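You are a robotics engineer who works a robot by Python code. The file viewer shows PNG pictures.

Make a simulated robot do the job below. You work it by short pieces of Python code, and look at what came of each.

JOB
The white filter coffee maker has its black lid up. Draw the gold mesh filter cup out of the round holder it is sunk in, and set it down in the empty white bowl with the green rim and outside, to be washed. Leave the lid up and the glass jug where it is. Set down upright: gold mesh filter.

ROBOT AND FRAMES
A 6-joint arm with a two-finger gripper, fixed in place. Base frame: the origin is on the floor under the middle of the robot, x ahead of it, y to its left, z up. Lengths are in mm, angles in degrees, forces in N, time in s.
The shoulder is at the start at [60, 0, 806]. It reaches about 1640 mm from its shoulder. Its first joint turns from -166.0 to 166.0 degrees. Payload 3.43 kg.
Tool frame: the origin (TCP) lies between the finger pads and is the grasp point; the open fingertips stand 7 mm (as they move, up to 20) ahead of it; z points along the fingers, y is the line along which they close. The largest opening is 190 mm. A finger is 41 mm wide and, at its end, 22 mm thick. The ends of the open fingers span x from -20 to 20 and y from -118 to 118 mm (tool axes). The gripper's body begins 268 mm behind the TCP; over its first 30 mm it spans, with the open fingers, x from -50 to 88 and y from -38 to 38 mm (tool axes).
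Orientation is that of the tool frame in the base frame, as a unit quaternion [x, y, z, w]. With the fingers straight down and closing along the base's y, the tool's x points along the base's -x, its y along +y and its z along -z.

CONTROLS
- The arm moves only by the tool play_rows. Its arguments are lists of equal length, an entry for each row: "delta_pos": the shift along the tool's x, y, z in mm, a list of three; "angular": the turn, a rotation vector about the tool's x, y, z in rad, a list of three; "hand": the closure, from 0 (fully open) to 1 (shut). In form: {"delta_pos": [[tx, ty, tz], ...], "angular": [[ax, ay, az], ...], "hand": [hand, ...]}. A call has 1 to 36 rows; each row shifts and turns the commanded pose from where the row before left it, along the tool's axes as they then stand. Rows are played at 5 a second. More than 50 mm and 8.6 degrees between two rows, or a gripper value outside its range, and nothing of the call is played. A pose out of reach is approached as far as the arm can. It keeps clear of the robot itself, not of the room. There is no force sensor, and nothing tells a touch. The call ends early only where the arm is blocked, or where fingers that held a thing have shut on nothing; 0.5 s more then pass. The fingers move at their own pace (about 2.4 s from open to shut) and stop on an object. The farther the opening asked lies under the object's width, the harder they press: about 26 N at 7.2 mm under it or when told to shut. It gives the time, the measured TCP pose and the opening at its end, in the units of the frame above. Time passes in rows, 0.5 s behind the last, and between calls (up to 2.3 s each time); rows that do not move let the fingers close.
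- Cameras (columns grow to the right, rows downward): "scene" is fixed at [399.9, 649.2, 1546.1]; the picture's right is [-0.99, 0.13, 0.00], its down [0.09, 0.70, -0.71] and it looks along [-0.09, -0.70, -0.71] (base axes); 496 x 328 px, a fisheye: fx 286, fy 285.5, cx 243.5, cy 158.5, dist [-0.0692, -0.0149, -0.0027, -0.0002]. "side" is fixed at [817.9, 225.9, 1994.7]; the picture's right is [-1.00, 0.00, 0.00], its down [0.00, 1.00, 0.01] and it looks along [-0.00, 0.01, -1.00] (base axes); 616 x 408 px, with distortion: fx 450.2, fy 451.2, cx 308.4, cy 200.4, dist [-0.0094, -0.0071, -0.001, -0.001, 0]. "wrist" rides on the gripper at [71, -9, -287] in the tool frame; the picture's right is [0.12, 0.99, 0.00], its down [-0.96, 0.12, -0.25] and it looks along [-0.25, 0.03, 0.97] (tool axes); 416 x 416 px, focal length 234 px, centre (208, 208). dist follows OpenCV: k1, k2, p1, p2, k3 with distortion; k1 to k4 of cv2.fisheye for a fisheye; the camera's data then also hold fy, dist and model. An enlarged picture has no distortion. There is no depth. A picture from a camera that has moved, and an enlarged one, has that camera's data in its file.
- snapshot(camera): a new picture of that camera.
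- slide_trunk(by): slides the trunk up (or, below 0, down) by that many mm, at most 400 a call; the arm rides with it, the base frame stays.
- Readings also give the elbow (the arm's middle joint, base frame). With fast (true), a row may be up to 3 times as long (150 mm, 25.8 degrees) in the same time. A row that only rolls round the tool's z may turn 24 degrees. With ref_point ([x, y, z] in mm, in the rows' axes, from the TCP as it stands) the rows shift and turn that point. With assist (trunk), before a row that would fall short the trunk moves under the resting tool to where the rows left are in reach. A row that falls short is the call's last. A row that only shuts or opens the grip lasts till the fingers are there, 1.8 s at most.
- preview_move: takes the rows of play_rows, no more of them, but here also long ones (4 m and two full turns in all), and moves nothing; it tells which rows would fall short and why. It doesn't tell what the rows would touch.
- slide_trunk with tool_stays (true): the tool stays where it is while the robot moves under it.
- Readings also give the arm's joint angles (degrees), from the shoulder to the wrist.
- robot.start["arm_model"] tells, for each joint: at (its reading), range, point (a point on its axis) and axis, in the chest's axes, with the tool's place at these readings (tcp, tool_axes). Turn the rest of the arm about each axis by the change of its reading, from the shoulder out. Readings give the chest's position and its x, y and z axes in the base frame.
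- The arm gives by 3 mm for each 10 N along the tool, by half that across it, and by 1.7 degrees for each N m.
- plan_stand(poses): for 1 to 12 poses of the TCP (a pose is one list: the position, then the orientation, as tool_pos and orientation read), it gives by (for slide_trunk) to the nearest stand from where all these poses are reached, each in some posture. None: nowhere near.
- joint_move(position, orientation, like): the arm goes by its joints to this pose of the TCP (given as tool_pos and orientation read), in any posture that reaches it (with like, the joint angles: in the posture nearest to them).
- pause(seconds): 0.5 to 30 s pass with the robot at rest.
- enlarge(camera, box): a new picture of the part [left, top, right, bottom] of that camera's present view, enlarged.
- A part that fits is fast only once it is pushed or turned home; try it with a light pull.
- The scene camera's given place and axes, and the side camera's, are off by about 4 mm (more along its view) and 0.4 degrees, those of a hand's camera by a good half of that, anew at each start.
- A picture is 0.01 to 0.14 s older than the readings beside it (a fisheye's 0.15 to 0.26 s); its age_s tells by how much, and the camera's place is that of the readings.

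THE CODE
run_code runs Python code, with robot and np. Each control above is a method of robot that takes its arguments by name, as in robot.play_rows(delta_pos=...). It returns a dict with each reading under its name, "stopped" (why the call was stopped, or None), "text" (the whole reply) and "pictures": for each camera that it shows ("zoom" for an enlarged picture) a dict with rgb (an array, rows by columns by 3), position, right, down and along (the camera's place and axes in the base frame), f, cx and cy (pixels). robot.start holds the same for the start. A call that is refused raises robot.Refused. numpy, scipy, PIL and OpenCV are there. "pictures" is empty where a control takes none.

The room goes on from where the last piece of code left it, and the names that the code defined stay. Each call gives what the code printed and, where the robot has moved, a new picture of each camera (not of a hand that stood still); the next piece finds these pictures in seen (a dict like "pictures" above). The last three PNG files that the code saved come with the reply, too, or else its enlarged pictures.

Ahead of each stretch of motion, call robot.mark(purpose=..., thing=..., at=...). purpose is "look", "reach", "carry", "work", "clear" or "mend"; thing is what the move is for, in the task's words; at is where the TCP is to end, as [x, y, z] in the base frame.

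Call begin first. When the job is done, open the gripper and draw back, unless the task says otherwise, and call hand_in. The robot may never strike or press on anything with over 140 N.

Request:
begin()

```text
The code runs in /workdir/runs/start0.
time: 0.0
tool_pos: [474.8, 349.7, 1335.1]
orientation: [0.001, 1.0, 0.0, 0.001]
finger_gap: 189.8
joint angles: [-40.0, 3.2, 0.0, 64.2, 0.0, 112.5, 40.1]
elbow: [129.3, 55.3, 1509.5]
trunk travel left (down, up): [-181.0, 59.0]
chest position: [-0.2, 0.0, 806.4]
chest axes: [[1.0, -0.0004, 0.0], [0.0004, 1.0, -0.0002], [0.0, 0.0002, 1.0]]
at 0 s; pictures: scene, wrist, side
```

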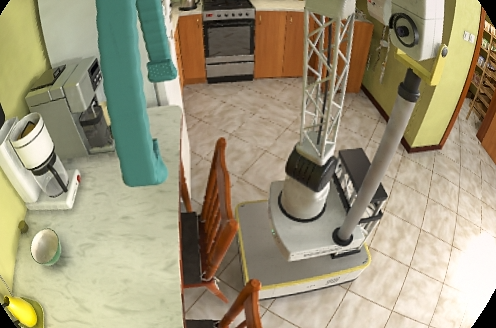

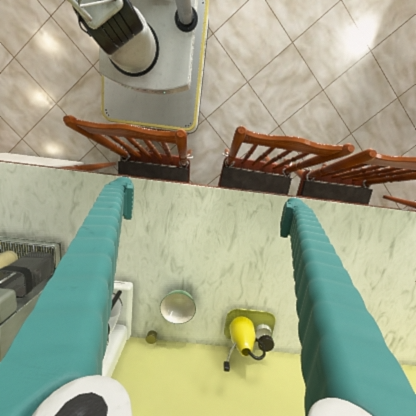

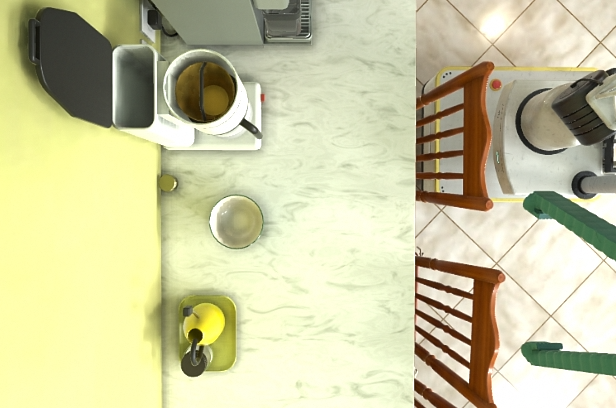

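```python
print(robot.start['text'])
print(robot.start['arm_model'])
for k,v in robot.start['pictures'].items():
    print(k,{a:b for a,b in v.items() if a!='rgb'})
from PIL import Image
z1=robot.enlarge(camera='side',box=[150,35,275,160])['pictures']['zoom']
z2=robot.enlarge(camera='scene',box=[0,100,110,215])['pictures']['zoom']
z3=robot.enlarge(camera='scene',box=[0,105,60,165])['pictures']['zoom']
for z in (z1,z2,z3):print({a:b for a,b in z.items() if a!='rgb'},z['rgb'].shape)
```

```text
time: 0.0
tool_pos: [474.8, 349.7, 1335.1]
orientation: [0.001, 1.0, 0.0, 0.001]
finger_gap: 189.8
joint angles: [-40.0, 3.2, 0.0, 64.2, 0.0, 112.5, 40.1]
elbow: [129.3, 55.3, 1509.5]
trunk travel left (down, up): [-181.0, 59.0]
chest position: [-0.2, 0.0, 806.4]
chest axes: [[1.0, -0.0004, 0.0], [0.0004, 1.0, -0.0002], [0.0, 0.0002, 1.0]]
{'at': [-40.03, 3.21, 0.0, 64.23, 0.0, 112.55, 40.07], 'range': [[-164.0, 164.0], [-84.0, 118.0], [0.0, 0.0], [2.0, 147.0], [-164.0, 164.0], [-115.0, 115.0], [-172.0, 172.0]], 'point': [[60.0, -0.1, -214.3], [60.0, -0.1, 0.1], [69.1, 7.5, 212.0], [126.7, 55.8, 703.9], [228.6, 141.4, 810.8], [475.0, 348.4, 944.5], [475.0, 348.4, 874.5]], 'axis': [[0.0, 0.0002, -1.0], [-0.6432, 0.7657, 0.0001], [0.0, 0.0, 0.0], [-0.6432, 0.7657, 0.0001], [0.7071, 0.5939, 0.3838], [-0.6432, 0.7657, 0.0001], [0.0002, 0.0003, -1.0]], 'slides': [False, False, False, False, False, False, False], 'tcp': [475.1, 348.5, 529.5], 'tool_axes': [[-1.0, 0.0006, -0.0002], [0.0006, 1.0, 0.0003], [0.0002, 0.0003, -1.0]]}
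scene {'position': array([ 399.9,  649.2, 1546.1]), 'right': array([-0.9915,  0.1301,  0.    ]), 'down': array([ 0.0922,  0.7026, -0.7056]), 'along': array([-0.0918, -0.6996, -0.7086]), 'f': 286.0, 'cx': 243.5, 'cy': 158.5, 'fy': 285.5, 'dist': array([-0.0692, -0.0149, -0.0027, -0.0002]), 'model': 'fisheye', 'age_s': 0.223}
wrist {'position': array([ 405. ,  341. , 1623.9]), 'right': array([-1.185e-01,  9.930e-01, -4.000e-04]), 'down': array([0.9618, 0.1148, 0.2485]), 'along': array([ 0.2468,  0.029 , -0.9687]), 'f': 233.5, 'cx': 208.0, 'cy': 208.0, 'age_s': 0.037}
side {'position': array([ 817.9,  225.9, 1994.7]), 'right': array([-1.0e+00,  4.0e-04,  3.8e-03]), 'down': array([4.000e-04, 9.999e-01, 1.080e-02]), 'along': array([-0.0038,  0.0108, -0.9999]), 'f': 450.2, 'cx': 308.4, 'cy': 200.4, 'fy': 451.2, 'dist': array([-0.0094, -0.0071, -0.001 , -0.001 ,  0.    ]), 'model': 'radial', 'age_s': 0.027}
{'position': array([ 817.9,  225.9, 1994.7]), 'right': array([-1.0e+00,  4.0e-04,  3.8e-03]), 'down': array([4.000e-04, 9.999e-01, 1.080e-02]), 'along': array([-0.0038,  0.0108, -0.9999]), 'f': 1481.2, 'cx': 623.5, 'cy': 543.2, 'age_s': 0.027} (411, 616, 3)
{'position': array([ 399.9,  649.2, 1546.1]), 'right': array([-0.9915,  0.1301,  0.    ]), 'down': array([ 0.0922,  0.7026, -0.7056]), 'along': array([-0.0918, -0.6996, -0.7086]), 'f': 590.1, 'cx': 798.8, 'cy': 251.4, 'age_s': 0.223} (496, 496, 3)
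{'position': array([ 399.9,  649.2, 1546.1]), 'right': array([-0.9915,  0.1301,  0.    ]), 'down': array([ 0.0922,  0.7026, -0.7056]), 'along': array([-0.0918, -0.6996, -0.7086]), 'f': 882.3, 'cx': 1186.2, 'cy': 363.0, 'age_s': 0.223} (496, 496, 3)
at 0 s; pictures: 002_zoom.png, 003_zoom.png, 004_zoom.png
```

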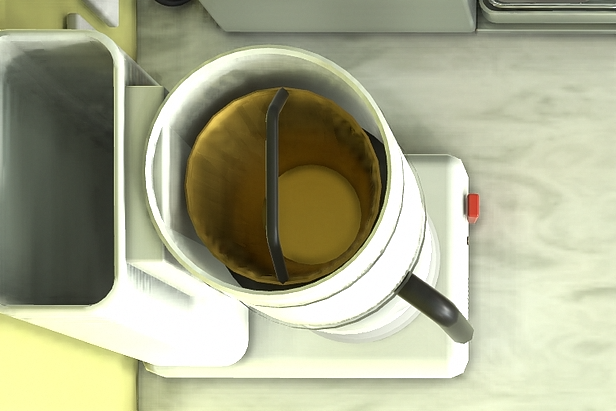

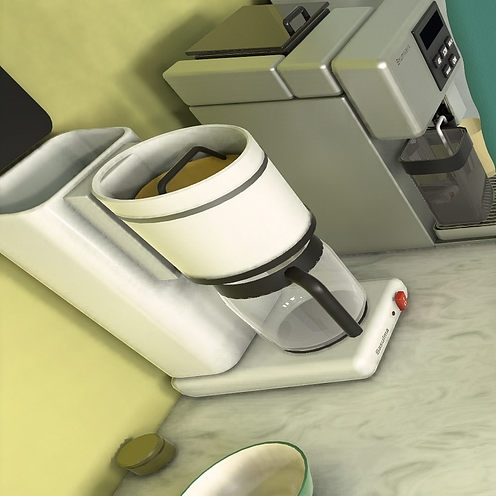

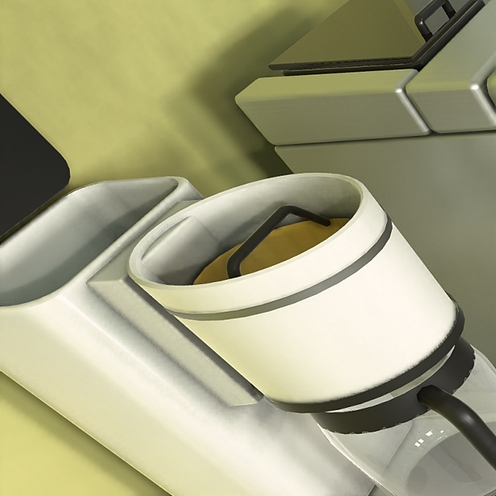

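```python
import cv2
from scipy.spatial.transform import Rotation as R
def Z(cam,box): return robot.enlarge(camera=cam,box=box)['pictures']['zoom']
def ray(p,u,v):
    x=(u-p['cx'])/p['f']; y=(v-p['cy'])/p.get('fy',p['f'])
    if 'dist' in p:
        K=np.eye(3); pt=np.array([[[x,y]]],float)
        if p['model']=='fisheye': x,y=cv2.fisheye.undistortPoints(pt,K,np.array(p['dist']))[0,0]
        else: x,y=cv2.undistortPoints(pt,K,np.array(p['dist']))[0,0]
    d=p['along']+x*p['right']+y*p['down']
    return np.array(p['position']),d/np.linalg.norm(d)
def proj(p,P):
    q=np.atleast_2d(P)-p['position']
    z=q@p['along']
    return np.stack([p['cx']+p['f']*(q@p['right'])/z,p['cy']+p['f']*(q@p['down'])/z],-1)
def atz(p,u,v,z):
    o,d=ray(p,u,v); return o+d*(z-o[2])/d[2]
def tri(*obs):
    A=np.zeros((3,3));b=np.zeros(3);rs=[]
    for p,u,v in obs:
        o,d=ray(p,u,v);M=np.eye(3)-np.outer(d,d);A+=M;b+=M@o;rs.append((o,M))
    X=np.linalg.solve(A,b)
    return X.round(1),[round(np.linalg.norm(M@(X-o)),1) for o,M in rs]
def save(p,name,s=2,box=None):
    im=Image.fromarray(p['rgb'] if isinstance(p,dict) else p)
    if box: im=im.crop(box)
    im.resize((int(im.width*s),int(im.height*s)),Image.BICUBIC).save(name)
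a1=Z('side',[160,45,255,140])
a2=Z('scene',[8,108,50,150])
a3=Z('scene',[20,220,75,275])
for i,z in enumerate((a1,a2,a3)):print({a:b for a,b in z.items() if a!='rgb'},z['rgb'].shape); save(z,f'a{i+1}.png')
```

```text
{'position': array([ 817.9,  225.9, 1994.7]), 'right': array([-1.0e+00,  4.0e-04,  3.8e-03]), 'down': array([4.000e-04, 9.999e-01, 1.080e-02]), 'along': array([-0.0038,  0.0108, -0.9999]), 'f': 1949.1, 'cx': 744.9, 'cy': 671.4, 'age_s': 0.027} (411, 616, 3)
{'position': array([ 399.9,  649.2, 1546.1]), 'right': array([-0.9915,  0.1301,  0.    ]), 'down': array([ 0.0922,  0.7026, -0.7056]), 'along': array([-0.0918, -0.6996, -0.7086]), 'f': 1262.1, 'cx': 1566.6, 'cy': 439.6, 'age_s': 0.223} (496, 496, 3)
{'position': array([ 399.9,  649.2, 1546.1]), 'right': array([-0.9915,  0.1301,  0.    ]), 'down': array([ 0.0922,  0.7026, -0.7056]), 'along': array([-0.0918, -0.6996, -0.7086]), 'f': 910.1, 'cx': 1142.6, 'cy': -168.8, 'age_s': 0.223} (496, 496, 3)
at 0 s; pictures: a1.png, a2.png, a3.png
```

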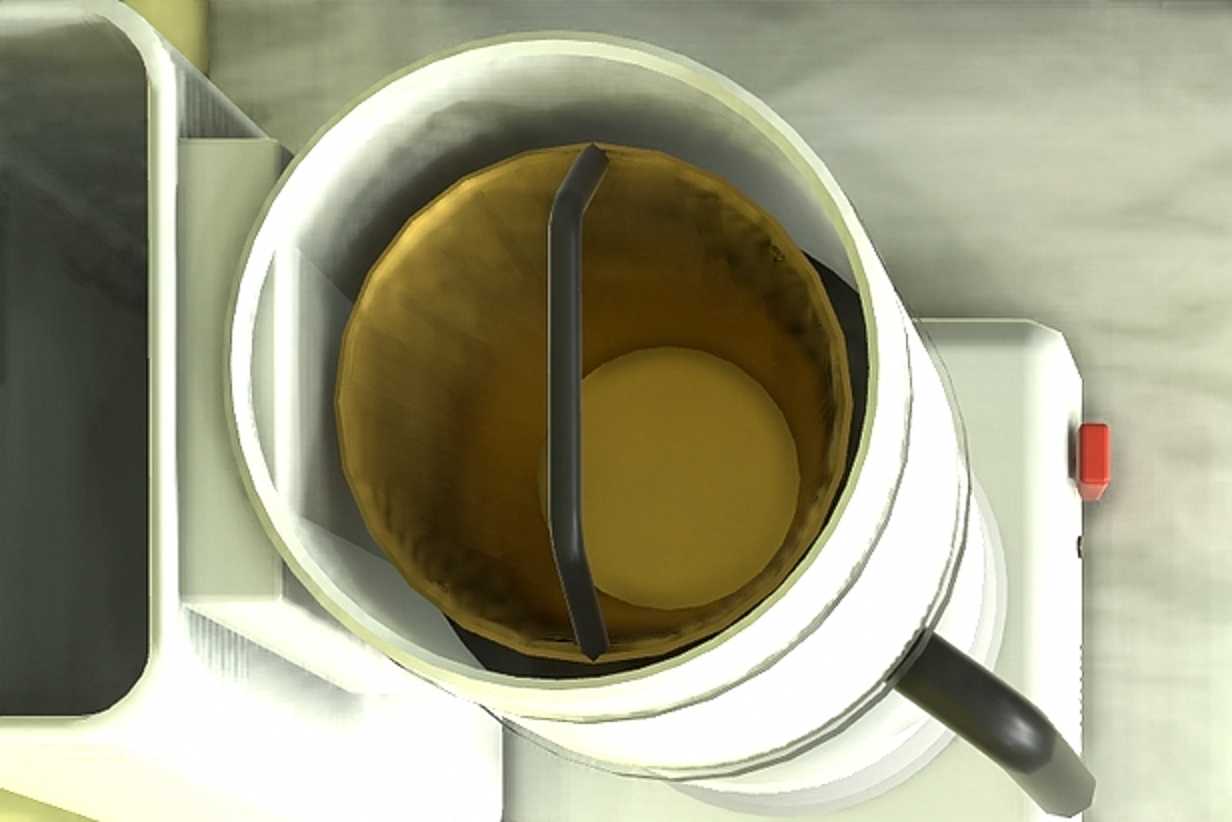

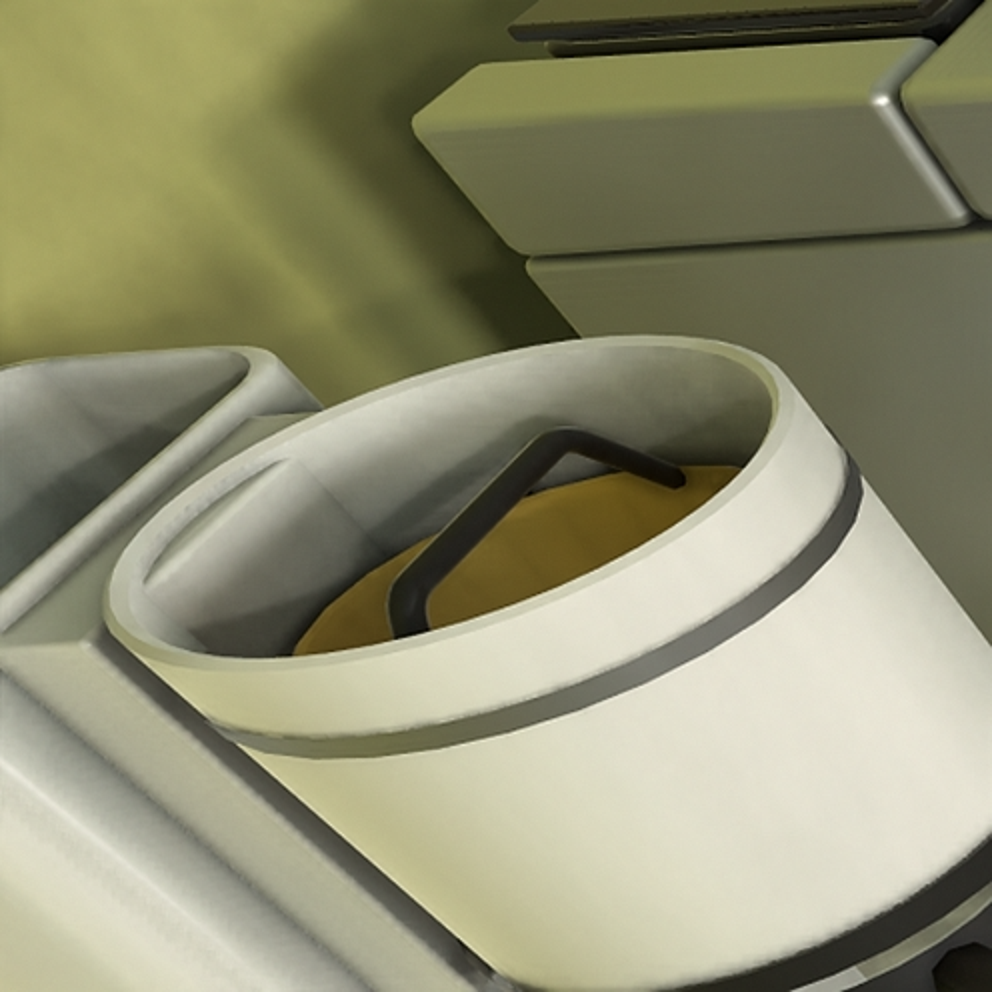

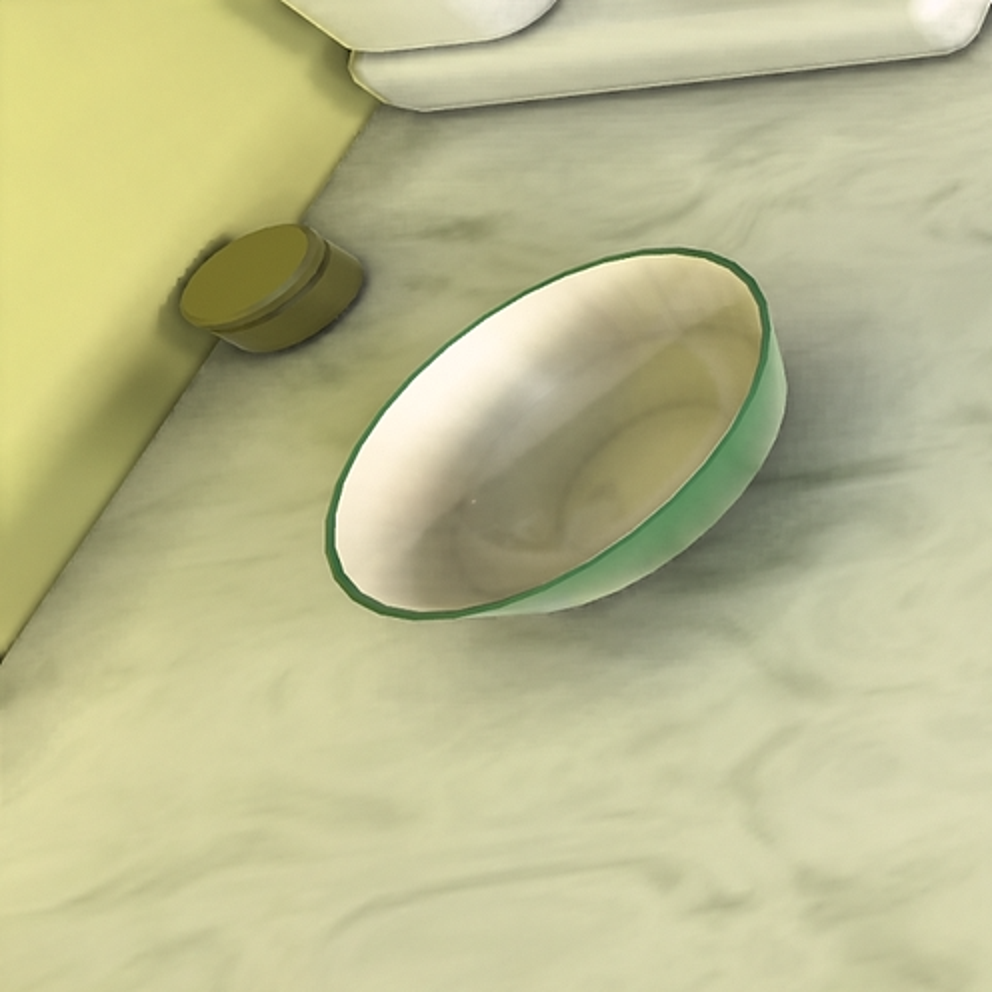

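```python
print('far corner',tri((a1,566/2,213/2),(a2,558/2,437/2)))
print('near corner',tri((a1,565/2,540/2),(a2,405/2,592/2)))
print('far foot',tri((a1,595/2,152/2),(a2,680/2,478/2)))
print('red',tri((a1,1096/2,455/2),(z2,402,299)))
b1=Z('side',[195,185,275,260])
b2=Z('wrist',[140,270,215,345])
b3=Z('side',[10,0,200,160])
b4=Z('scene',[0,70,60,160])
for i,z in enumerate((b1,b2,b3)):print({a:b for a,b in z.items() if a!='rgb'},z['rgb'].shape); save(z,f'b{i+1}.png')
```

```text
far corner (array([1017.4,   -8.2, 1145. ]), [np.float64(3.1), np.float64(3.1)])
near corner (array([1016.5,   61.8, 1145.7]), [np.float64(1.5), np.float64(1.5)])
far foot (array([1017.5,  -30.4, 1115.1]), [np.float64(2.7), np.float64(2.7)])
red (array([931.1, -21. , 845.6]), [np.float64(2.5), np.float64(2.5)])
{'position': array([ 817.9,  225.9, 1994.7]), 'right': array([-1.0e+00,  4.0e-04,  3.8e-03]), 'down': array([4.000e-04, 9.999e-01, 1.080e-02]), 'along': array([-0.0038,  0.0108, -0.9999]), 'f': 2468.1, 'cx': 710.1, 'cy': 84.3, 'age_s': 0.027} (411, 616, 3)
{'position': array([ 405. ,  341. , 1623.9]), 'right': array([-1.185e-01,  9.930e-01, -4.000e-04]), 'down': array([0.9618, 0.1148, 0.2485]), 'along': array([ 0.2468,  0.029 , -0.9687]), 'f': 1295.1, 'cx': 377.2, 'cy': -343.9, 'age_s': 0.037} (416, 416, 3)
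{'position': array([ 817.9,  225.9, 1994.7]), 'right': array([-1.0e+00,  4.0e-04,  3.8e-03]), 'down': array([4.000e-04, 9.999e-01, 1.080e-02]), 'along': array([-0.0038,  0.0108, -0.9999]), 'f': 1149.5, 'cx': 811.5, 'cy': 513.3, 'age_s': 0.027} (411, 616, 3)
at 0 s; pictures: b1.png, b2.png, b3.png
```

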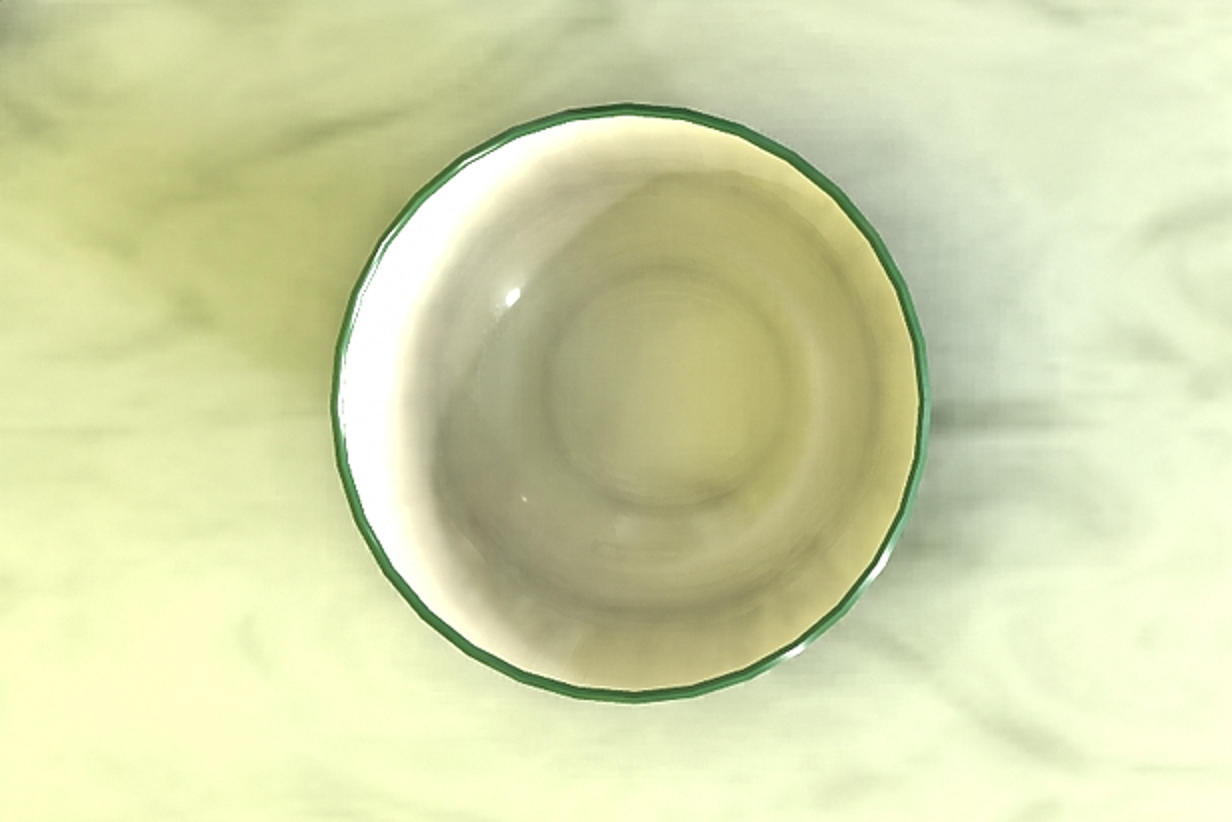

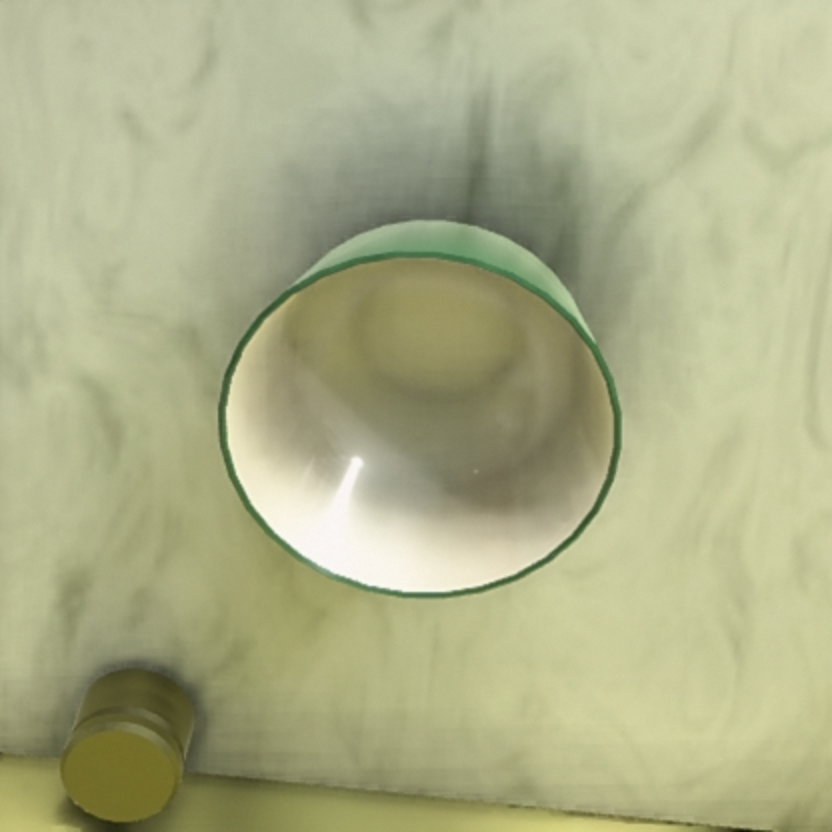

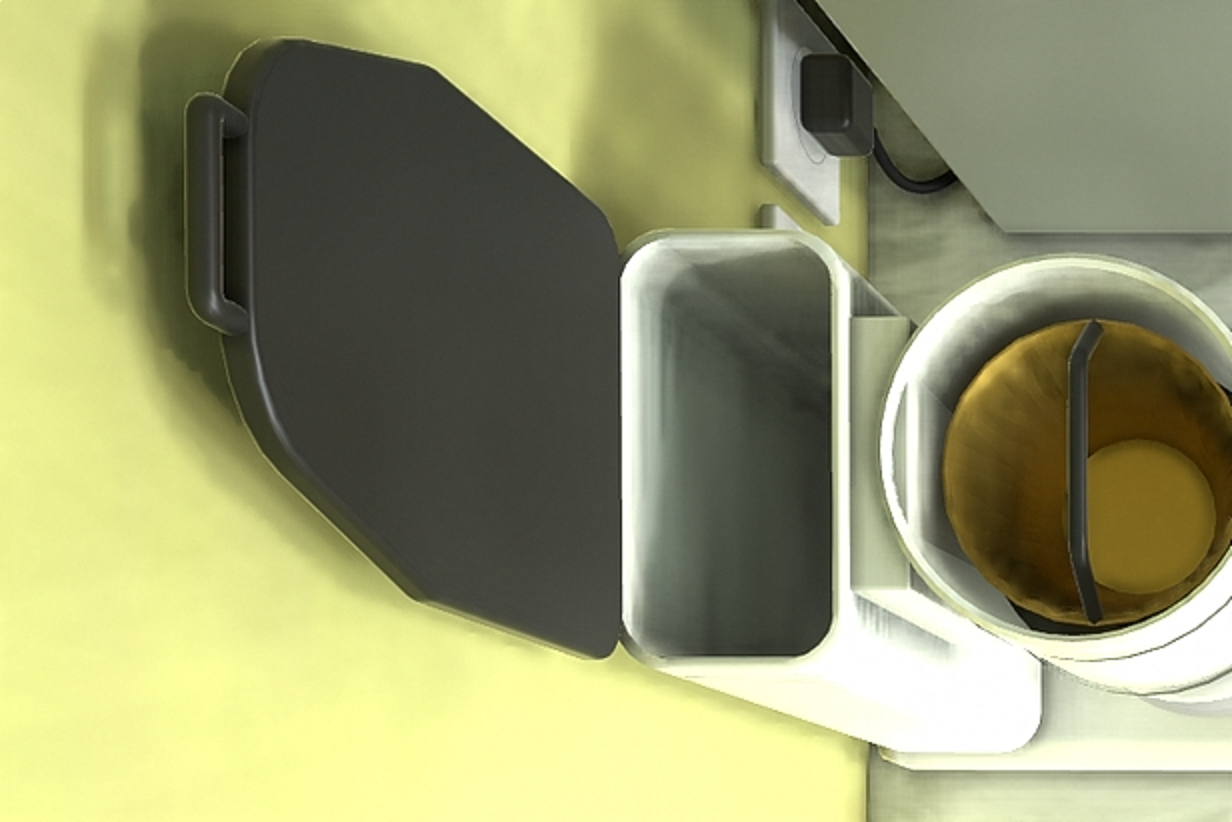

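```python
from scipy.optimize import least_squares
def fitcirc(obs,x0,fix=None):
    def res(q):
        r=[]
        for p,pts in obs:
            for u,v in pts:
                P=atz(p,u/2,v/2,q[2]); r.append(np.hypot(P[0]-q[0],P[1]-q[1])-q[3])
        if fix:
            for i,val in fix.items(): r.append(10*(q[i]-val))
        return r
    s=least_squares(res,x0); return s.x.round(1),np.abs(s.fun).max().round(1)
bw_side=[(335,405),(630,108),(922,400),(632,696),(420,200),(835,192),(840,610),(424,612)]
bw_wr=[(222,415),(420,256),(617,425),(425,595),(290,293),(570,320),(265,520),(565,545)]
bw_sc=[(330,530),(420,615),(670,251),(766,320),(480,322),(690,480),(380,415),(560,578)]
print('bowl side+wrist',fitcirc([(b1,bw_side),(b2,bw_wr)],[1000,290,900,70]))
print('bowl side+scene',fitcirc([(b1,bw_side),(a3,bw_sc)],[1000,290,900,70]))
print('bowl all',fitcirc([(b1,bw_side),(a3,bw_sc),(b2,bw_wr)],[1000,290,900,70]))
print('bowl bottom ctr',tri((b1,668/2,388/2),(b2,440/2,330/2)))
ho_side=[(224,370),(560,31),(879,355),(550,689),(320,130),(785,130),(790,585),(320,595)]
ho_sc=[(104,605),(250,670),(650,335),(795,410),(400,388),(600,585),(200,478),(740,500)]
print('holder',fitcirc([(a1,ho_side),(a2,ho_sc)],[1017,27,1150,70]))
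fr=[(335,400),(592,142),(852,400),(592,661),(412,215),(775,218),(412,585),(778,585)]
print('filter rim',fitcirc([(a1,fr),(a2,[(295,650),(340,592),(400,553),(540,492),(620,473),(720,466)])],[1017,27,1115,58]))
fb=[(540,478),(670,346),(800,478),(670,609),(762,385),(762,570)]
print('filter bottom',fitcirc([(a1,fb)],[1017,27,1030,30],fix={0:1017,1:27}))
# counter
print('wall line', [ (z,atz(b3,868/2,600/2,z).round(0),atz(b2,500/2,802/2,z).round(0),atz(a3,100/2,512/2,z).round(0)) for z in (800,810,820,830)])
print('base corner',tri((z1,168,378),(a3,425/2,110/2)),tri((z1,452,378),(a3,950/2,54/2)))
save(b4,'b4.png',1.5)
save(robot.start['pictures']['scene'],'sc.png',2.5)
save(robot.start['pictures']['wrist'],'wr.png',2)
```

```text
bowl side+wrist (array([993.9, 294.6, 872.9,  66.5]), np.float64(3.9))
bowl side+scene (array([994. , 292.3, 874.5,  66.6]), np.float64(1.7))
bowl all (array([993.1, 294.5, 875.6,  66.3]), np.float64(4.5))
bowl bottom ctr (array([993. , 294.5, 821.3]), [np.float64(3.9), np.float64(3.9)])
holder (array([1018.5,   24.7, 1150.7,   71.8]), np.float64(4.0))
filter rim (array([1016.6,   25.8, 1118.4,   58. ]), np.float64(3.3))
filter bottom (array([1016.9,   26.9, 1039.5,   32.5]), np.float64(3.2))
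wall line [(800, array([1204.,   18.,  800.]), array([1215.,  339.,  800.]), array([1220.,  270.,  800.])), (810, array([1201.,   19.,  810.]), array([1205.,  339.,  810.]), array([1209.,  275.,  810.])), (820, array([1198.,   21.,  820.]), array([1195.,  339.,  820.]), array([1198.,  280.,  820.])), (830, array([1195.,   23.,  830.]), array([1185.,  339.,  830.]), array([1187.,  285.,  830.]))]
base corner (array([1173.1,  108.4,  823.4]), [np.float64(0.4), np.float64(0.4)]) (array([949.2, 108.6, 824.3]), [np.float64(0.7), np.float64(0.7)])
at 0 s; pictures: b4.png, sc.png, wr.png
```

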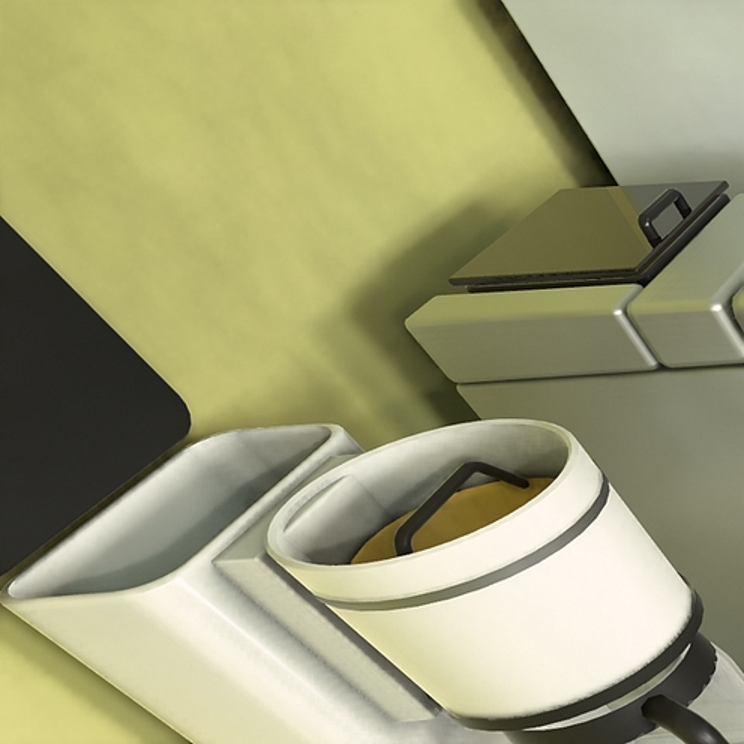

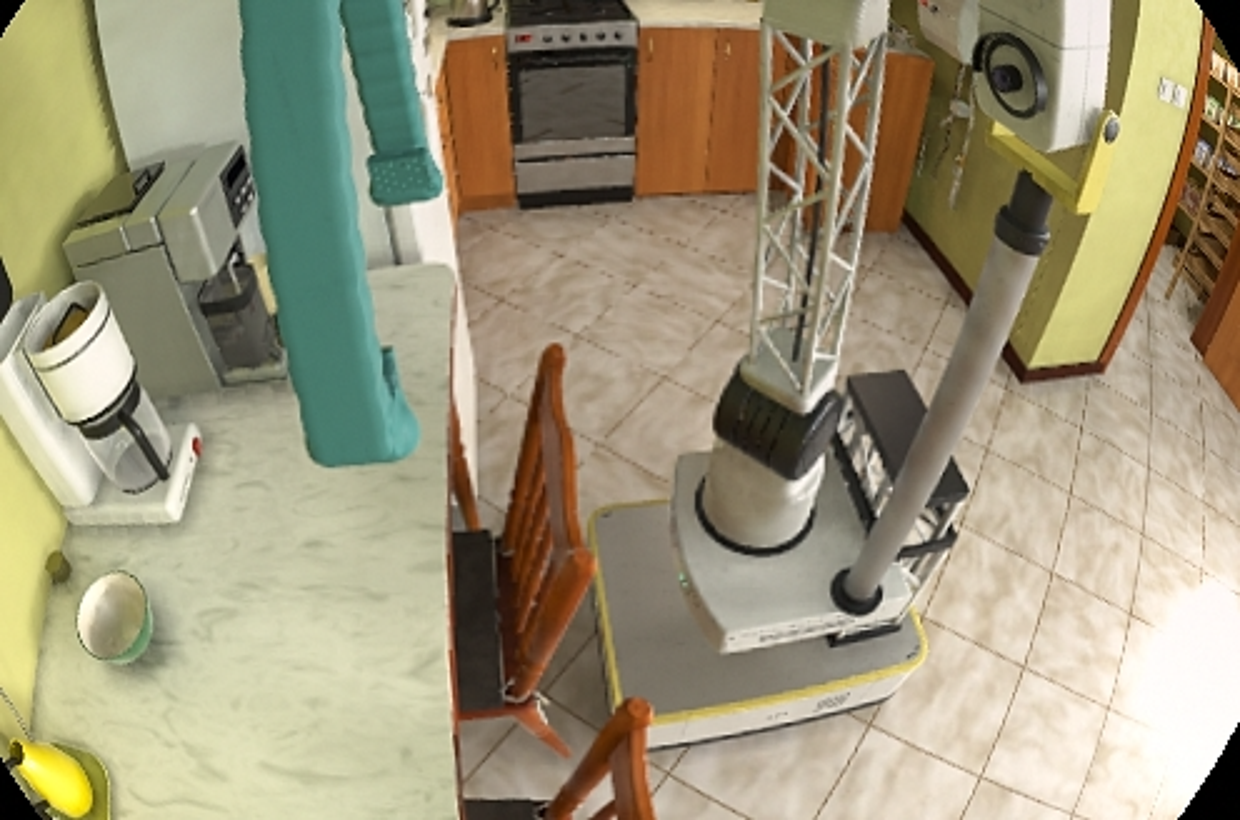

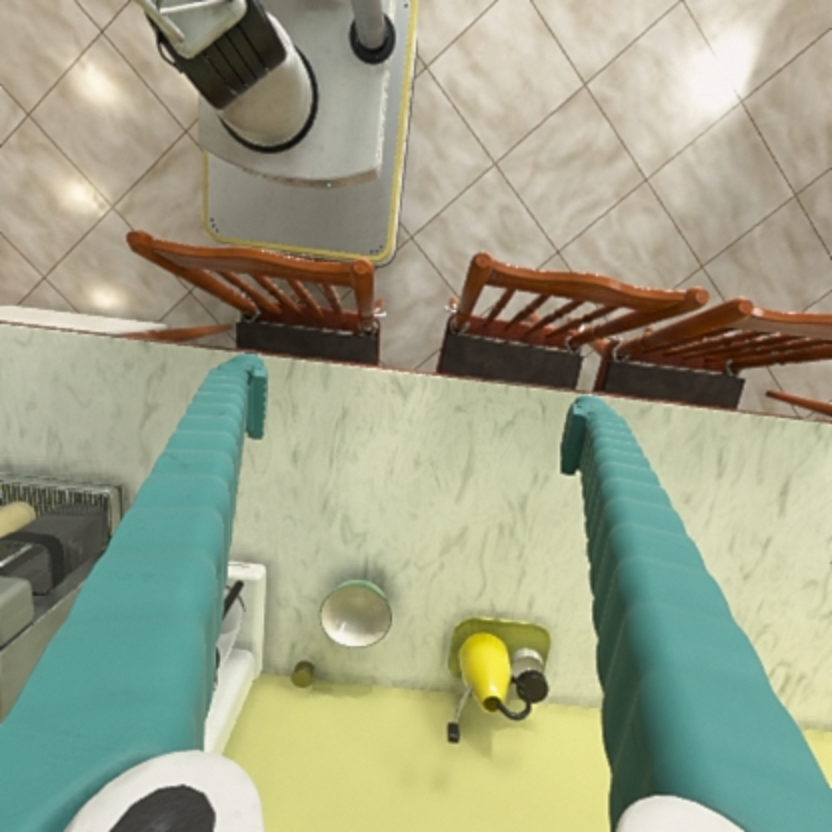

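```python
print(robot.start.keys())
state=robot.start
def pose(s=None):
    s=s or state
    return np.array(s['tool_pos'],float),R.from_quat(s['orientation'])
def ease(n,a=0.3):
    t=(np.arange(n)+.5)/n
    v=np.minimum(1,np.minimum(t,1-t)/a); v=np.sin(v*np.pi/2)
    return np.cumsum(v)/v.sum()
def bez(ctrl,s):
    from math import comb
    c=np.array(ctrl,float);k=len(c)-1
    t=np.linspace(0,1,400)[:,None]
    P=sum(comb(k,i)*t**i*(1-t)**(k-i)*c[i] for i in range(k+1))
    return along(P,s)
def along(P,s):
    L=np.r_[0,np.cumsum(np.linalg.norm(np.diff(P,axis=0),axis=1))]
    return np.stack([np.interp(s*L[-1],L,P[:,j]) for j in range(3)],1)
def rows(Ps,Rs,H):
    p,r=pose();dp=[];an=[]
    for P,Q in zip(Ps,Rs):
        dp.append(r.inv().apply(P-p).tolist());an.append((r.inv()*Q).as_rotvec().tolist());p,r=P,Q
    return dict(delta_pos=dp,angular=an,hand=[float(h) for h in H])
def slerp(r0,r1,s):
    w=(r0.inv()*r1).as_rotvec();return [r0*R.from_rotvec(w*x) for x in s]
Rg=R.from_matrix(np.array([[0,1,0],[1,0,0],[0,0,-1]]).T)
p0,r0=pose();n=20;s=ease(n)
pre=np.array([1017,27,1205.])
Ps=bez([p0,[780,170,1335],[1017,27,1320],pre],s)
rw=rows(Ps,slerp(r0,Rg,np.r_[ease(17),1,1,1]),np.minimum(1,np.arange(1,n+1)/13)*0.78)
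print(np.linalg.norm(rw['delta_pos'],axis=1).round(0),np.degrees(np.linalg.norm(rw['angular'],axis=1)).round(1))
print(robot.preview_move(**rw)['text'])
q=Rg.as_quat().tolist()
print(robot.plan_stand(poses=[[1017,27,1143]+q,[1017,27,1300]+q,[994,294,926]+q])['text'])
```

```text
dict_keys(['stopped', 'text', 'time', 'tool_pos', 'orientation', 'finger_gap', 'joint angles', 'elbow', 'trunk travel left (down, up)', 'chest position', 'chest axes', 'pictures', 'arm_model'])
[ 6. 17. 26. 34. 40. 43. 43. 43. 43. 43. 43. 43. 43. 43. 43. 40. 34. 26.
 17.  6.] [1.  3.  4.7 5.9 6.6 6.7 6.7 6.7 6.7 6.7 6.7 6.7 6.6 5.9 4.7 3.  1.  0.
 0.  0. ]
would fall short: row 8, 10, 11, 12, 13, 14, 16 (row 8: joint 5 at its end (1 is at the shoulder); short by 11.0 mm and 2.0 degrees; no clear posture reaches the last pose from here; it does with the tool turned by [21.0, -21.0, 0.0] degrees about the base axes; with assist the robot looks for a place from which the rows are in reach)
by: None
at 0 s; pictures: scene, wrist, side
```

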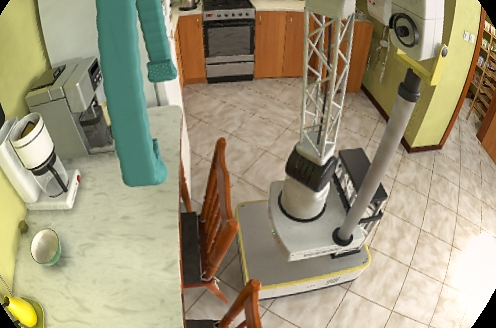

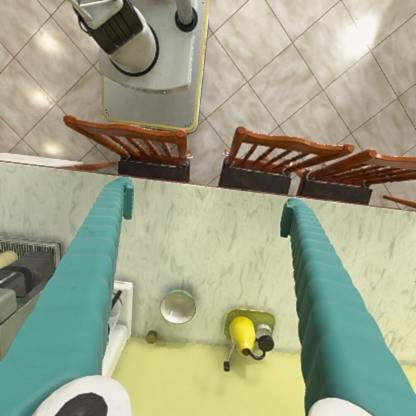

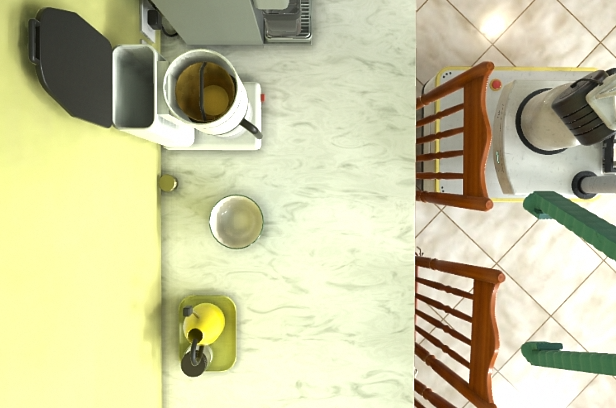

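```python
am=robot.start['arm_model']
def fk(q,trunk=0):
    Rm=np.eye(3);t=np.zeros(3);pts=[]
    for i in range(7):
        a=np.array(am['axis'][i]);p=np.array(am['point'][i]);pts.append(Rm@p+t)
        if np.linalg.norm(a)<.5: continue
        Ri=R.from_rotvec(a/np.linalg.norm(a)*np.radians(q[i]-am['at'][i])).as_matrix()
        t=t+Rm@(p-Ri@p);Rm=Rm@Ri
    off=np.array([-.2,0,806.4+trunk])
    return Rm@np.array(am['tcp'])+t+off,R.from_matrix(Rm@np.array(am['tool_axes']).T),np.array(pts)+off
idx=[0,1,3,4,5,6];lo=np.array(am['range'])[idx,0];hi=np.array(am['range'])[idx,1]
def ik(P,Q,trunk=0,q0=None):
    q0=np.array(q0 if q0 is not None else am['at'],float)
    def f(x):
        q=np.zeros(7);q[idx]=x;p,r,_=fk(q,trunk);return np.r_[p-P,500*(r.inv()*Q).as_rotvec()]
    s=least_squares(f,np.clip(q0[idx],lo+.1,hi-.1),bounds=(lo,hi));q=np.zeros(7);q[idx]=s.x
    return q.round(1),round(float(np.linalg.norm(s.fun)),1)
def Rt(t): return R.from_euler('y',-t,degrees=True)*Rg
print(Rt(20).apply([0,0,1]))
for trunk in (0,55):
  for t in (10,15,20,25,30):
    print(trunk,t,[ik(np.array(P),Rt(t),trunk) for P in ([1017,27,1143],[1017,27,1280],[994,294,926])])
```

```text
[ 0.34202014  0.         -0.93969262]
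0 10 [(array([-1.8, 30. ,  0. , 47.6, -0.3, 92.4, 91.7]), 0.0), (array([ -1.8,  38.6,   0. ,  14.8,  -0.4, 115. ,  91.6]), 22.9), (array([-18.8,  30.5,   0. ,  71.3,  -3.5,  68.8, 109.8]), 0.0)]
0 15 [(array([-1.8, 25.7,  0. , 56. , -0.5, 83.3, 91.8]), 0.0), (array([ -1.8,  36.3,   0. ,  18.7,  -0.5, 109.9,  91.6]), 0.0), (array([-19.6,  27.6,   0. ,  77.2,  -5.7,  61.2, 111.7]), 0.0)]
0 20 [(array([-1.9, 22. ,  0. , 63.5, -0.7, 74.6, 92. ]), 0.0), (array([-1.9, 27.7,  0. , 37.3, -0.7, 94.9, 91.7]), 0.0), (array([-20.4,  25.1,   0. ,  82.8,  -8.5,  53.7, 114.3]), 0.0)]
0 25 [(array([-2. , 18.6,  0. , 70.3, -0.9, 66.1, 92.2]), 0.0), (array([-2. , 22.5,  0. , 48.3, -0.9, 84.3, 91.9]), 0.0), (array([-21.2,  22.8,   0. ,  88.1, -12.2,  46.3, 117.9]), 0.0)]
0 30 [(array([-2.1, 15.6,  0. , 76.7, -1.2, 57.8, 92.5]), 0.0), (array([-2.1, 18.2,  0. , 57.1, -1.1, 74.7, 92.1]), 0.0), (array([-22. ,  20.9,   0. ,  93.2, -17.3,  39.1, 122.9]), 0.0)]
55 10 [(array([-1.8, 28.5,  0. , 56.7, -0.3, 84.9, 91.8]), 0.0), (array([ -1.8,  36.3,   0. ,  25.4,  -0.3, 108.3,  91.6]), 0.0), (array([-18.8,  31.2,   0. ,  76.1,  -3.6,  63.3, 110.2]), 0.0)]
55 15 [(array([-1.8, 24.7,  0. , 63.9, -0.5, 76.3, 91.9]), 0.0), (array([-1.8, 29.3,  0. , 40. , -0.5, 95.7, 91.7]), 0.0), (array([-19.6,  28.6,   0. ,  81.7,  -6. ,  55.7, 112.4]), 0.0)]
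55 20 [(array([-1.9, 21.4,  0. , 70.6, -0.7, 68. , 92.1]), 0.0), (array([-1.9, 24.3,  0. , 50.1, -0.7, 85.6, 91.9]), 0.0), (array([-20.4,  26.3,   0. ,  87. ,  -9.2,  48.2, 115.4]), 0.0)]
55 25 [(array([-2. , 18.3,  0. , 76.9, -1. , 59.8, 92.3]), 0.0), (array([-2. , 20.2,  0. , 58.5, -0.9, 76.3, 92. ]), 0.0), (array([-21.2,  24.2,   0. ,  92.2, -13.5,  40.9, 119.7]), 0.0)]
55 30 [(array([-2.1, 15.6,  0. , 82.8, -1.3, 51.6, 92.6]), 0.0), (array([-2.1, 16.6,  0. , 65.9, -1.1, 67.5, 92.2]), 0.0), (array([-22. ,  22.5,   0. ,  97.1, -19.7,  33.9, 125.9]), 0.0)]
at 0 s; pictures: none, as the robot has not moved
```

```python
RG=Rt(20);zt=RG.apply([0,0,1])
G=np.array([1017,27,1145.])
pre=G-65*zt
p0,r0=pose();n=20;s=ease(n)
Ps=bez([p0,[720,190,1325],pre-100*zt,pre],s)
Rs=slerp(r0,RG,np.r_[ease(17),1,1,1])
rw=rows(Ps,Rs,np.minimum(1,np.arange(1,n+1)/13)*0.80)
print(np.linalg.norm(rw['delta_pos'],axis=1).round(0),np.degrees(np.linalg.norm(rw['angular'],axis=1)).round(1))
q=None
for P,Q in zip(Ps,Rs):
    q,e=ik(P,Q,0,q);print(P.round(0),q,e,fk(q)[2][5].round(0))
print(robot.preview_move(**rw)['text'])
```

```text
[ 5. 16. 25. 33. 38. 41. 41. 41. 41. 41. 41. 41. 41. 41. 41. 38. 33. 25.
 16.  5.] [1.1 3.1 4.8 6.1 6.8 6.9 6.9 6.9 6.9 6.9 6.9 6.9 6.8 6.1 4.8 3.1 1.1 0.
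 0.  0. ]
[ 479.  347. 1335.] [-3.960e+01  3.200e+00  0.000e+00  6.440e+01 -1.000e-01  1.121e+02
  4.080e+01] 0.0 [ 478.  346. 1750.]
[ 492.  338. 1334.] [-38.    3.1   0.   64.6   0.  111.3  42.1] 0.0 [ 487.  333. 1749.]
[ 513.  325. 1333.] [-3.55e+01  3.10e+00  0.00e+00  6.48e+01  1.00e-01  1.10e+02  4.43e+01] 0.0 [ 502.  315. 1747.]
[ 541.  307. 1332.] [-32.3   3.2   0.   64.9   0.3 108.3  47.1] 0.0 [ 520.  291. 1746.]
[ 572.  286. 1330.] [-28.9   3.5   0.   64.9   0.5 106.4  50.2] 0.0 [ 541.  265. 1743.]
[ 606.  264. 1328.] [-25.3   4.    0.   64.6   0.6 104.5  53.4] 0.0 [ 563.  238. 1740.]
[ 641.  241. 1325.] [-22.    4.8   0.   64.2   0.8 102.5  56.9] 0.0 [ 586.  213. 1736.]
[ 675.  219. 1322.] [-19.    5.7   0.   63.7   0.9 100.5  60.6] 0.0 [ 609.  189. 1731.]
[ 709.  196. 1318.] [-16.3   6.8   0.   63.1   0.9  98.6  64.6] 0.0 [ 632.  167. 1724.]
[ 744.  174. 1314.] [-13.8   8.    0.   62.4   0.8  96.6  68.8] 0.0 [ 654.  146. 1717.]
[ 778.  152. 1309.] [-11.6   9.3   0.   61.5   0.6  94.6  73.3] 0.0 [ 676.  126. 1711.]
[ 812.  130. 1302.] [-9.6 10.8  0.  60.6  0.3 92.7 78.1] 0.0 [ 700.  108. 1701.]
[ 846.  108. 1295.] [-7.9 12.4  0.  59.7 -0.2 90.7 83. ] 0.0 [ 725.   92. 1690.]
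[ 880.   87. 1285.] [-6.4 14.1  0.  58.5 -0.6 88.9 87.4] 0.0 [ 749.   77. 1680.]
[ 914.   67. 1274.] [-4.9 16.1  0.  57.3 -1.  87.4 90.7] 0.0 [ 777.   61. 1665.]
[ 944.   49. 1259.] [-3.7 18.1  0.  56.2 -1.1 86.  92.5] 0.0 [ 804.   48. 1649.]
[ 968.   36. 1242.] [-2.7 19.8  0.  55.6 -0.9 84.7 92.7] 0.0 [ 827.   36. 1631.]
[ 985.   29. 1224.] [-2.2 20.8  0.  56.  -0.8 83.2 92.1] 0.0 [ 843.   30. 1614.]
[ 993.   27. 1211.] [-2.  21.2  0.  57.  -0.7 81.9 92. ] 0.0 [ 851.   27. 1600.]
[ 995.   27. 1206.] [-2.  21.2  0.  57.5 -0.7 81.3 92. ] 0.0 [ 853.   27. 1596.]
every row is in reach
at 0 s; pictures: scene, wrist, side
```

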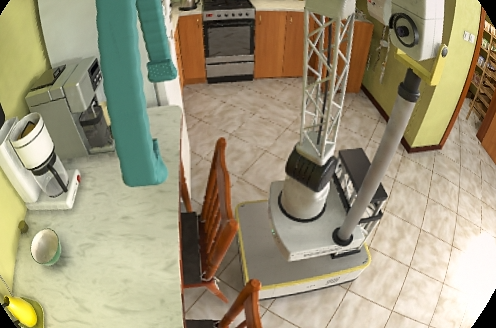

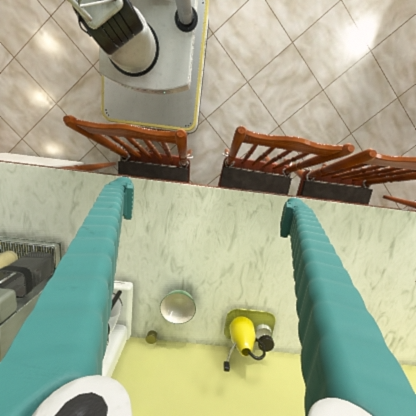

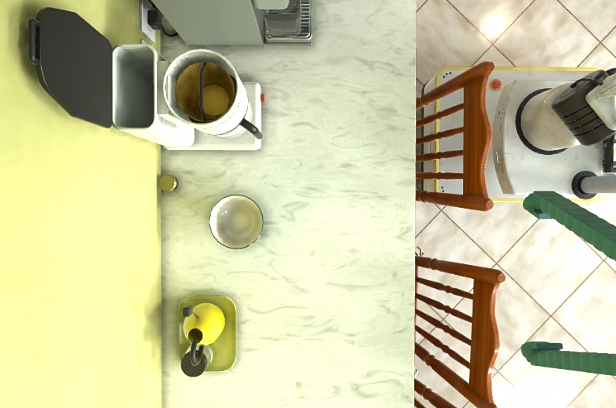

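```python
robot.mark(purpose='reach',thing='gold mesh filter',at=pre.round(1).tolist())
state=robot.play_rows(**rw);print(state['text'])
```

```text
time: 4.5
tool_pos: [995.3, 25.4, 1205.7]
orientation: [0.696, 0.697, 0.122, 0.121]
finger_gap: 38.1
joint angles: [-1.8, 21.3, 0.0, 57.2, -0.5, 81.7, 91.7]
elbow: [362.5, 10.3, 1447.2]
joints allow a turn about the tool's z of: [80.0, -260.0]
trunk travel left (down, up): [-181.0, 59.0]
chest position: [-0.2, -0.1, 806.5]
chest axes: [[1.0, 0.0, 0.0], [0.0, 1.0, -0.0001], [0.0, 0.0001, 1.0]]
at 4 s; pictures: scene, wrist, side
```

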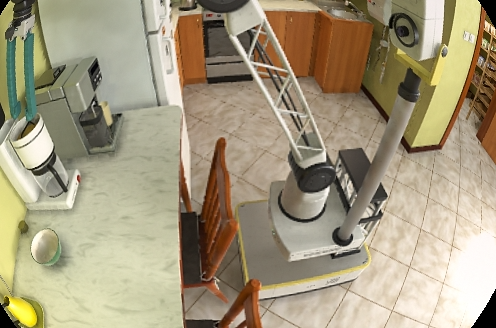

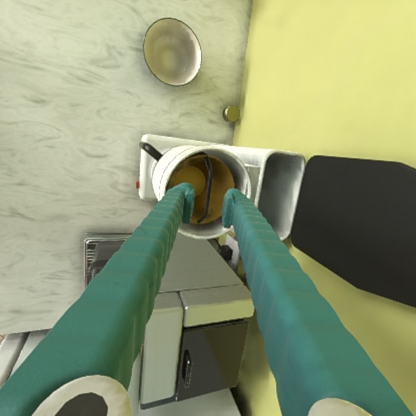

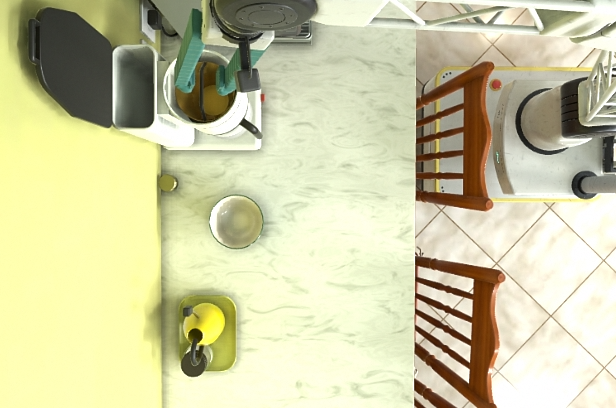

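```python
c1=Z('wrist',[150,135,262,247])
c2=Z('scene',[0,85,65,150])
c3=Z('wrist',[130,10,215,95])
c4=Z('side',[160,45,255,140])
for i,z in enumerate((c1,c2,c3)):print({a:b for a,b in z.items() if a!='rgb'},z['rgb'].shape); save(z,f'c{i+1}.png')
print(2*proj(c1,[[1017.4,-8.2,1145],[1016.5,61.8,1145.7],state['tool_pos']]))
print(2*proj(c2,[state['tool_pos']]))
```

```text
{'position': array([ 890.2,   98.2, 1473.4]), 'right': array([0.934 , 0.119 , 0.3368]), 'down': array([ 0.0251, -0.9625,  0.2704]), 'along': array([ 0.3564, -0.2441, -0.9019]), 'f': 867.3, 'cx': 215.4, 'cy': 271.1, 'age_s': 0.042} (416, 416, 3)
{'position': array([ 399.9,  649.2, 1546.1]), 'right': array([-0.9915,  0.1301,  0.    ]), 'down': array([ 0.0922,  0.7026, -0.7056]), 'along': array([-0.0918, -0.6996, -0.7086]), 'f': 779.9, 'cx': 1081.9, 'cy': 425.4, 'age_s': 0.227} (496, 496, 3)
{'position': array([ 890.2,   98.2, 1473.4]), 'right': array([0.934 , 0.119 , 0.3368]), 'down': array([ 0.0251, -0.9625,  0.2704]), 'along': array([ 0.3564, -0.2441, -0.9019]), 'f': 1142.7, 'cx': 381.7, 'cy': 969.0, 'age_s': 0.042} (416, 416, 3)
[[409.73918056 621.51395697]
 [446.99801639 292.00074822]
 [426.93422085 544.08231333]]
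[[482.47485322 492.24902732]]
at 4 s; pictures: c1.png, c2.png, c3.png
```

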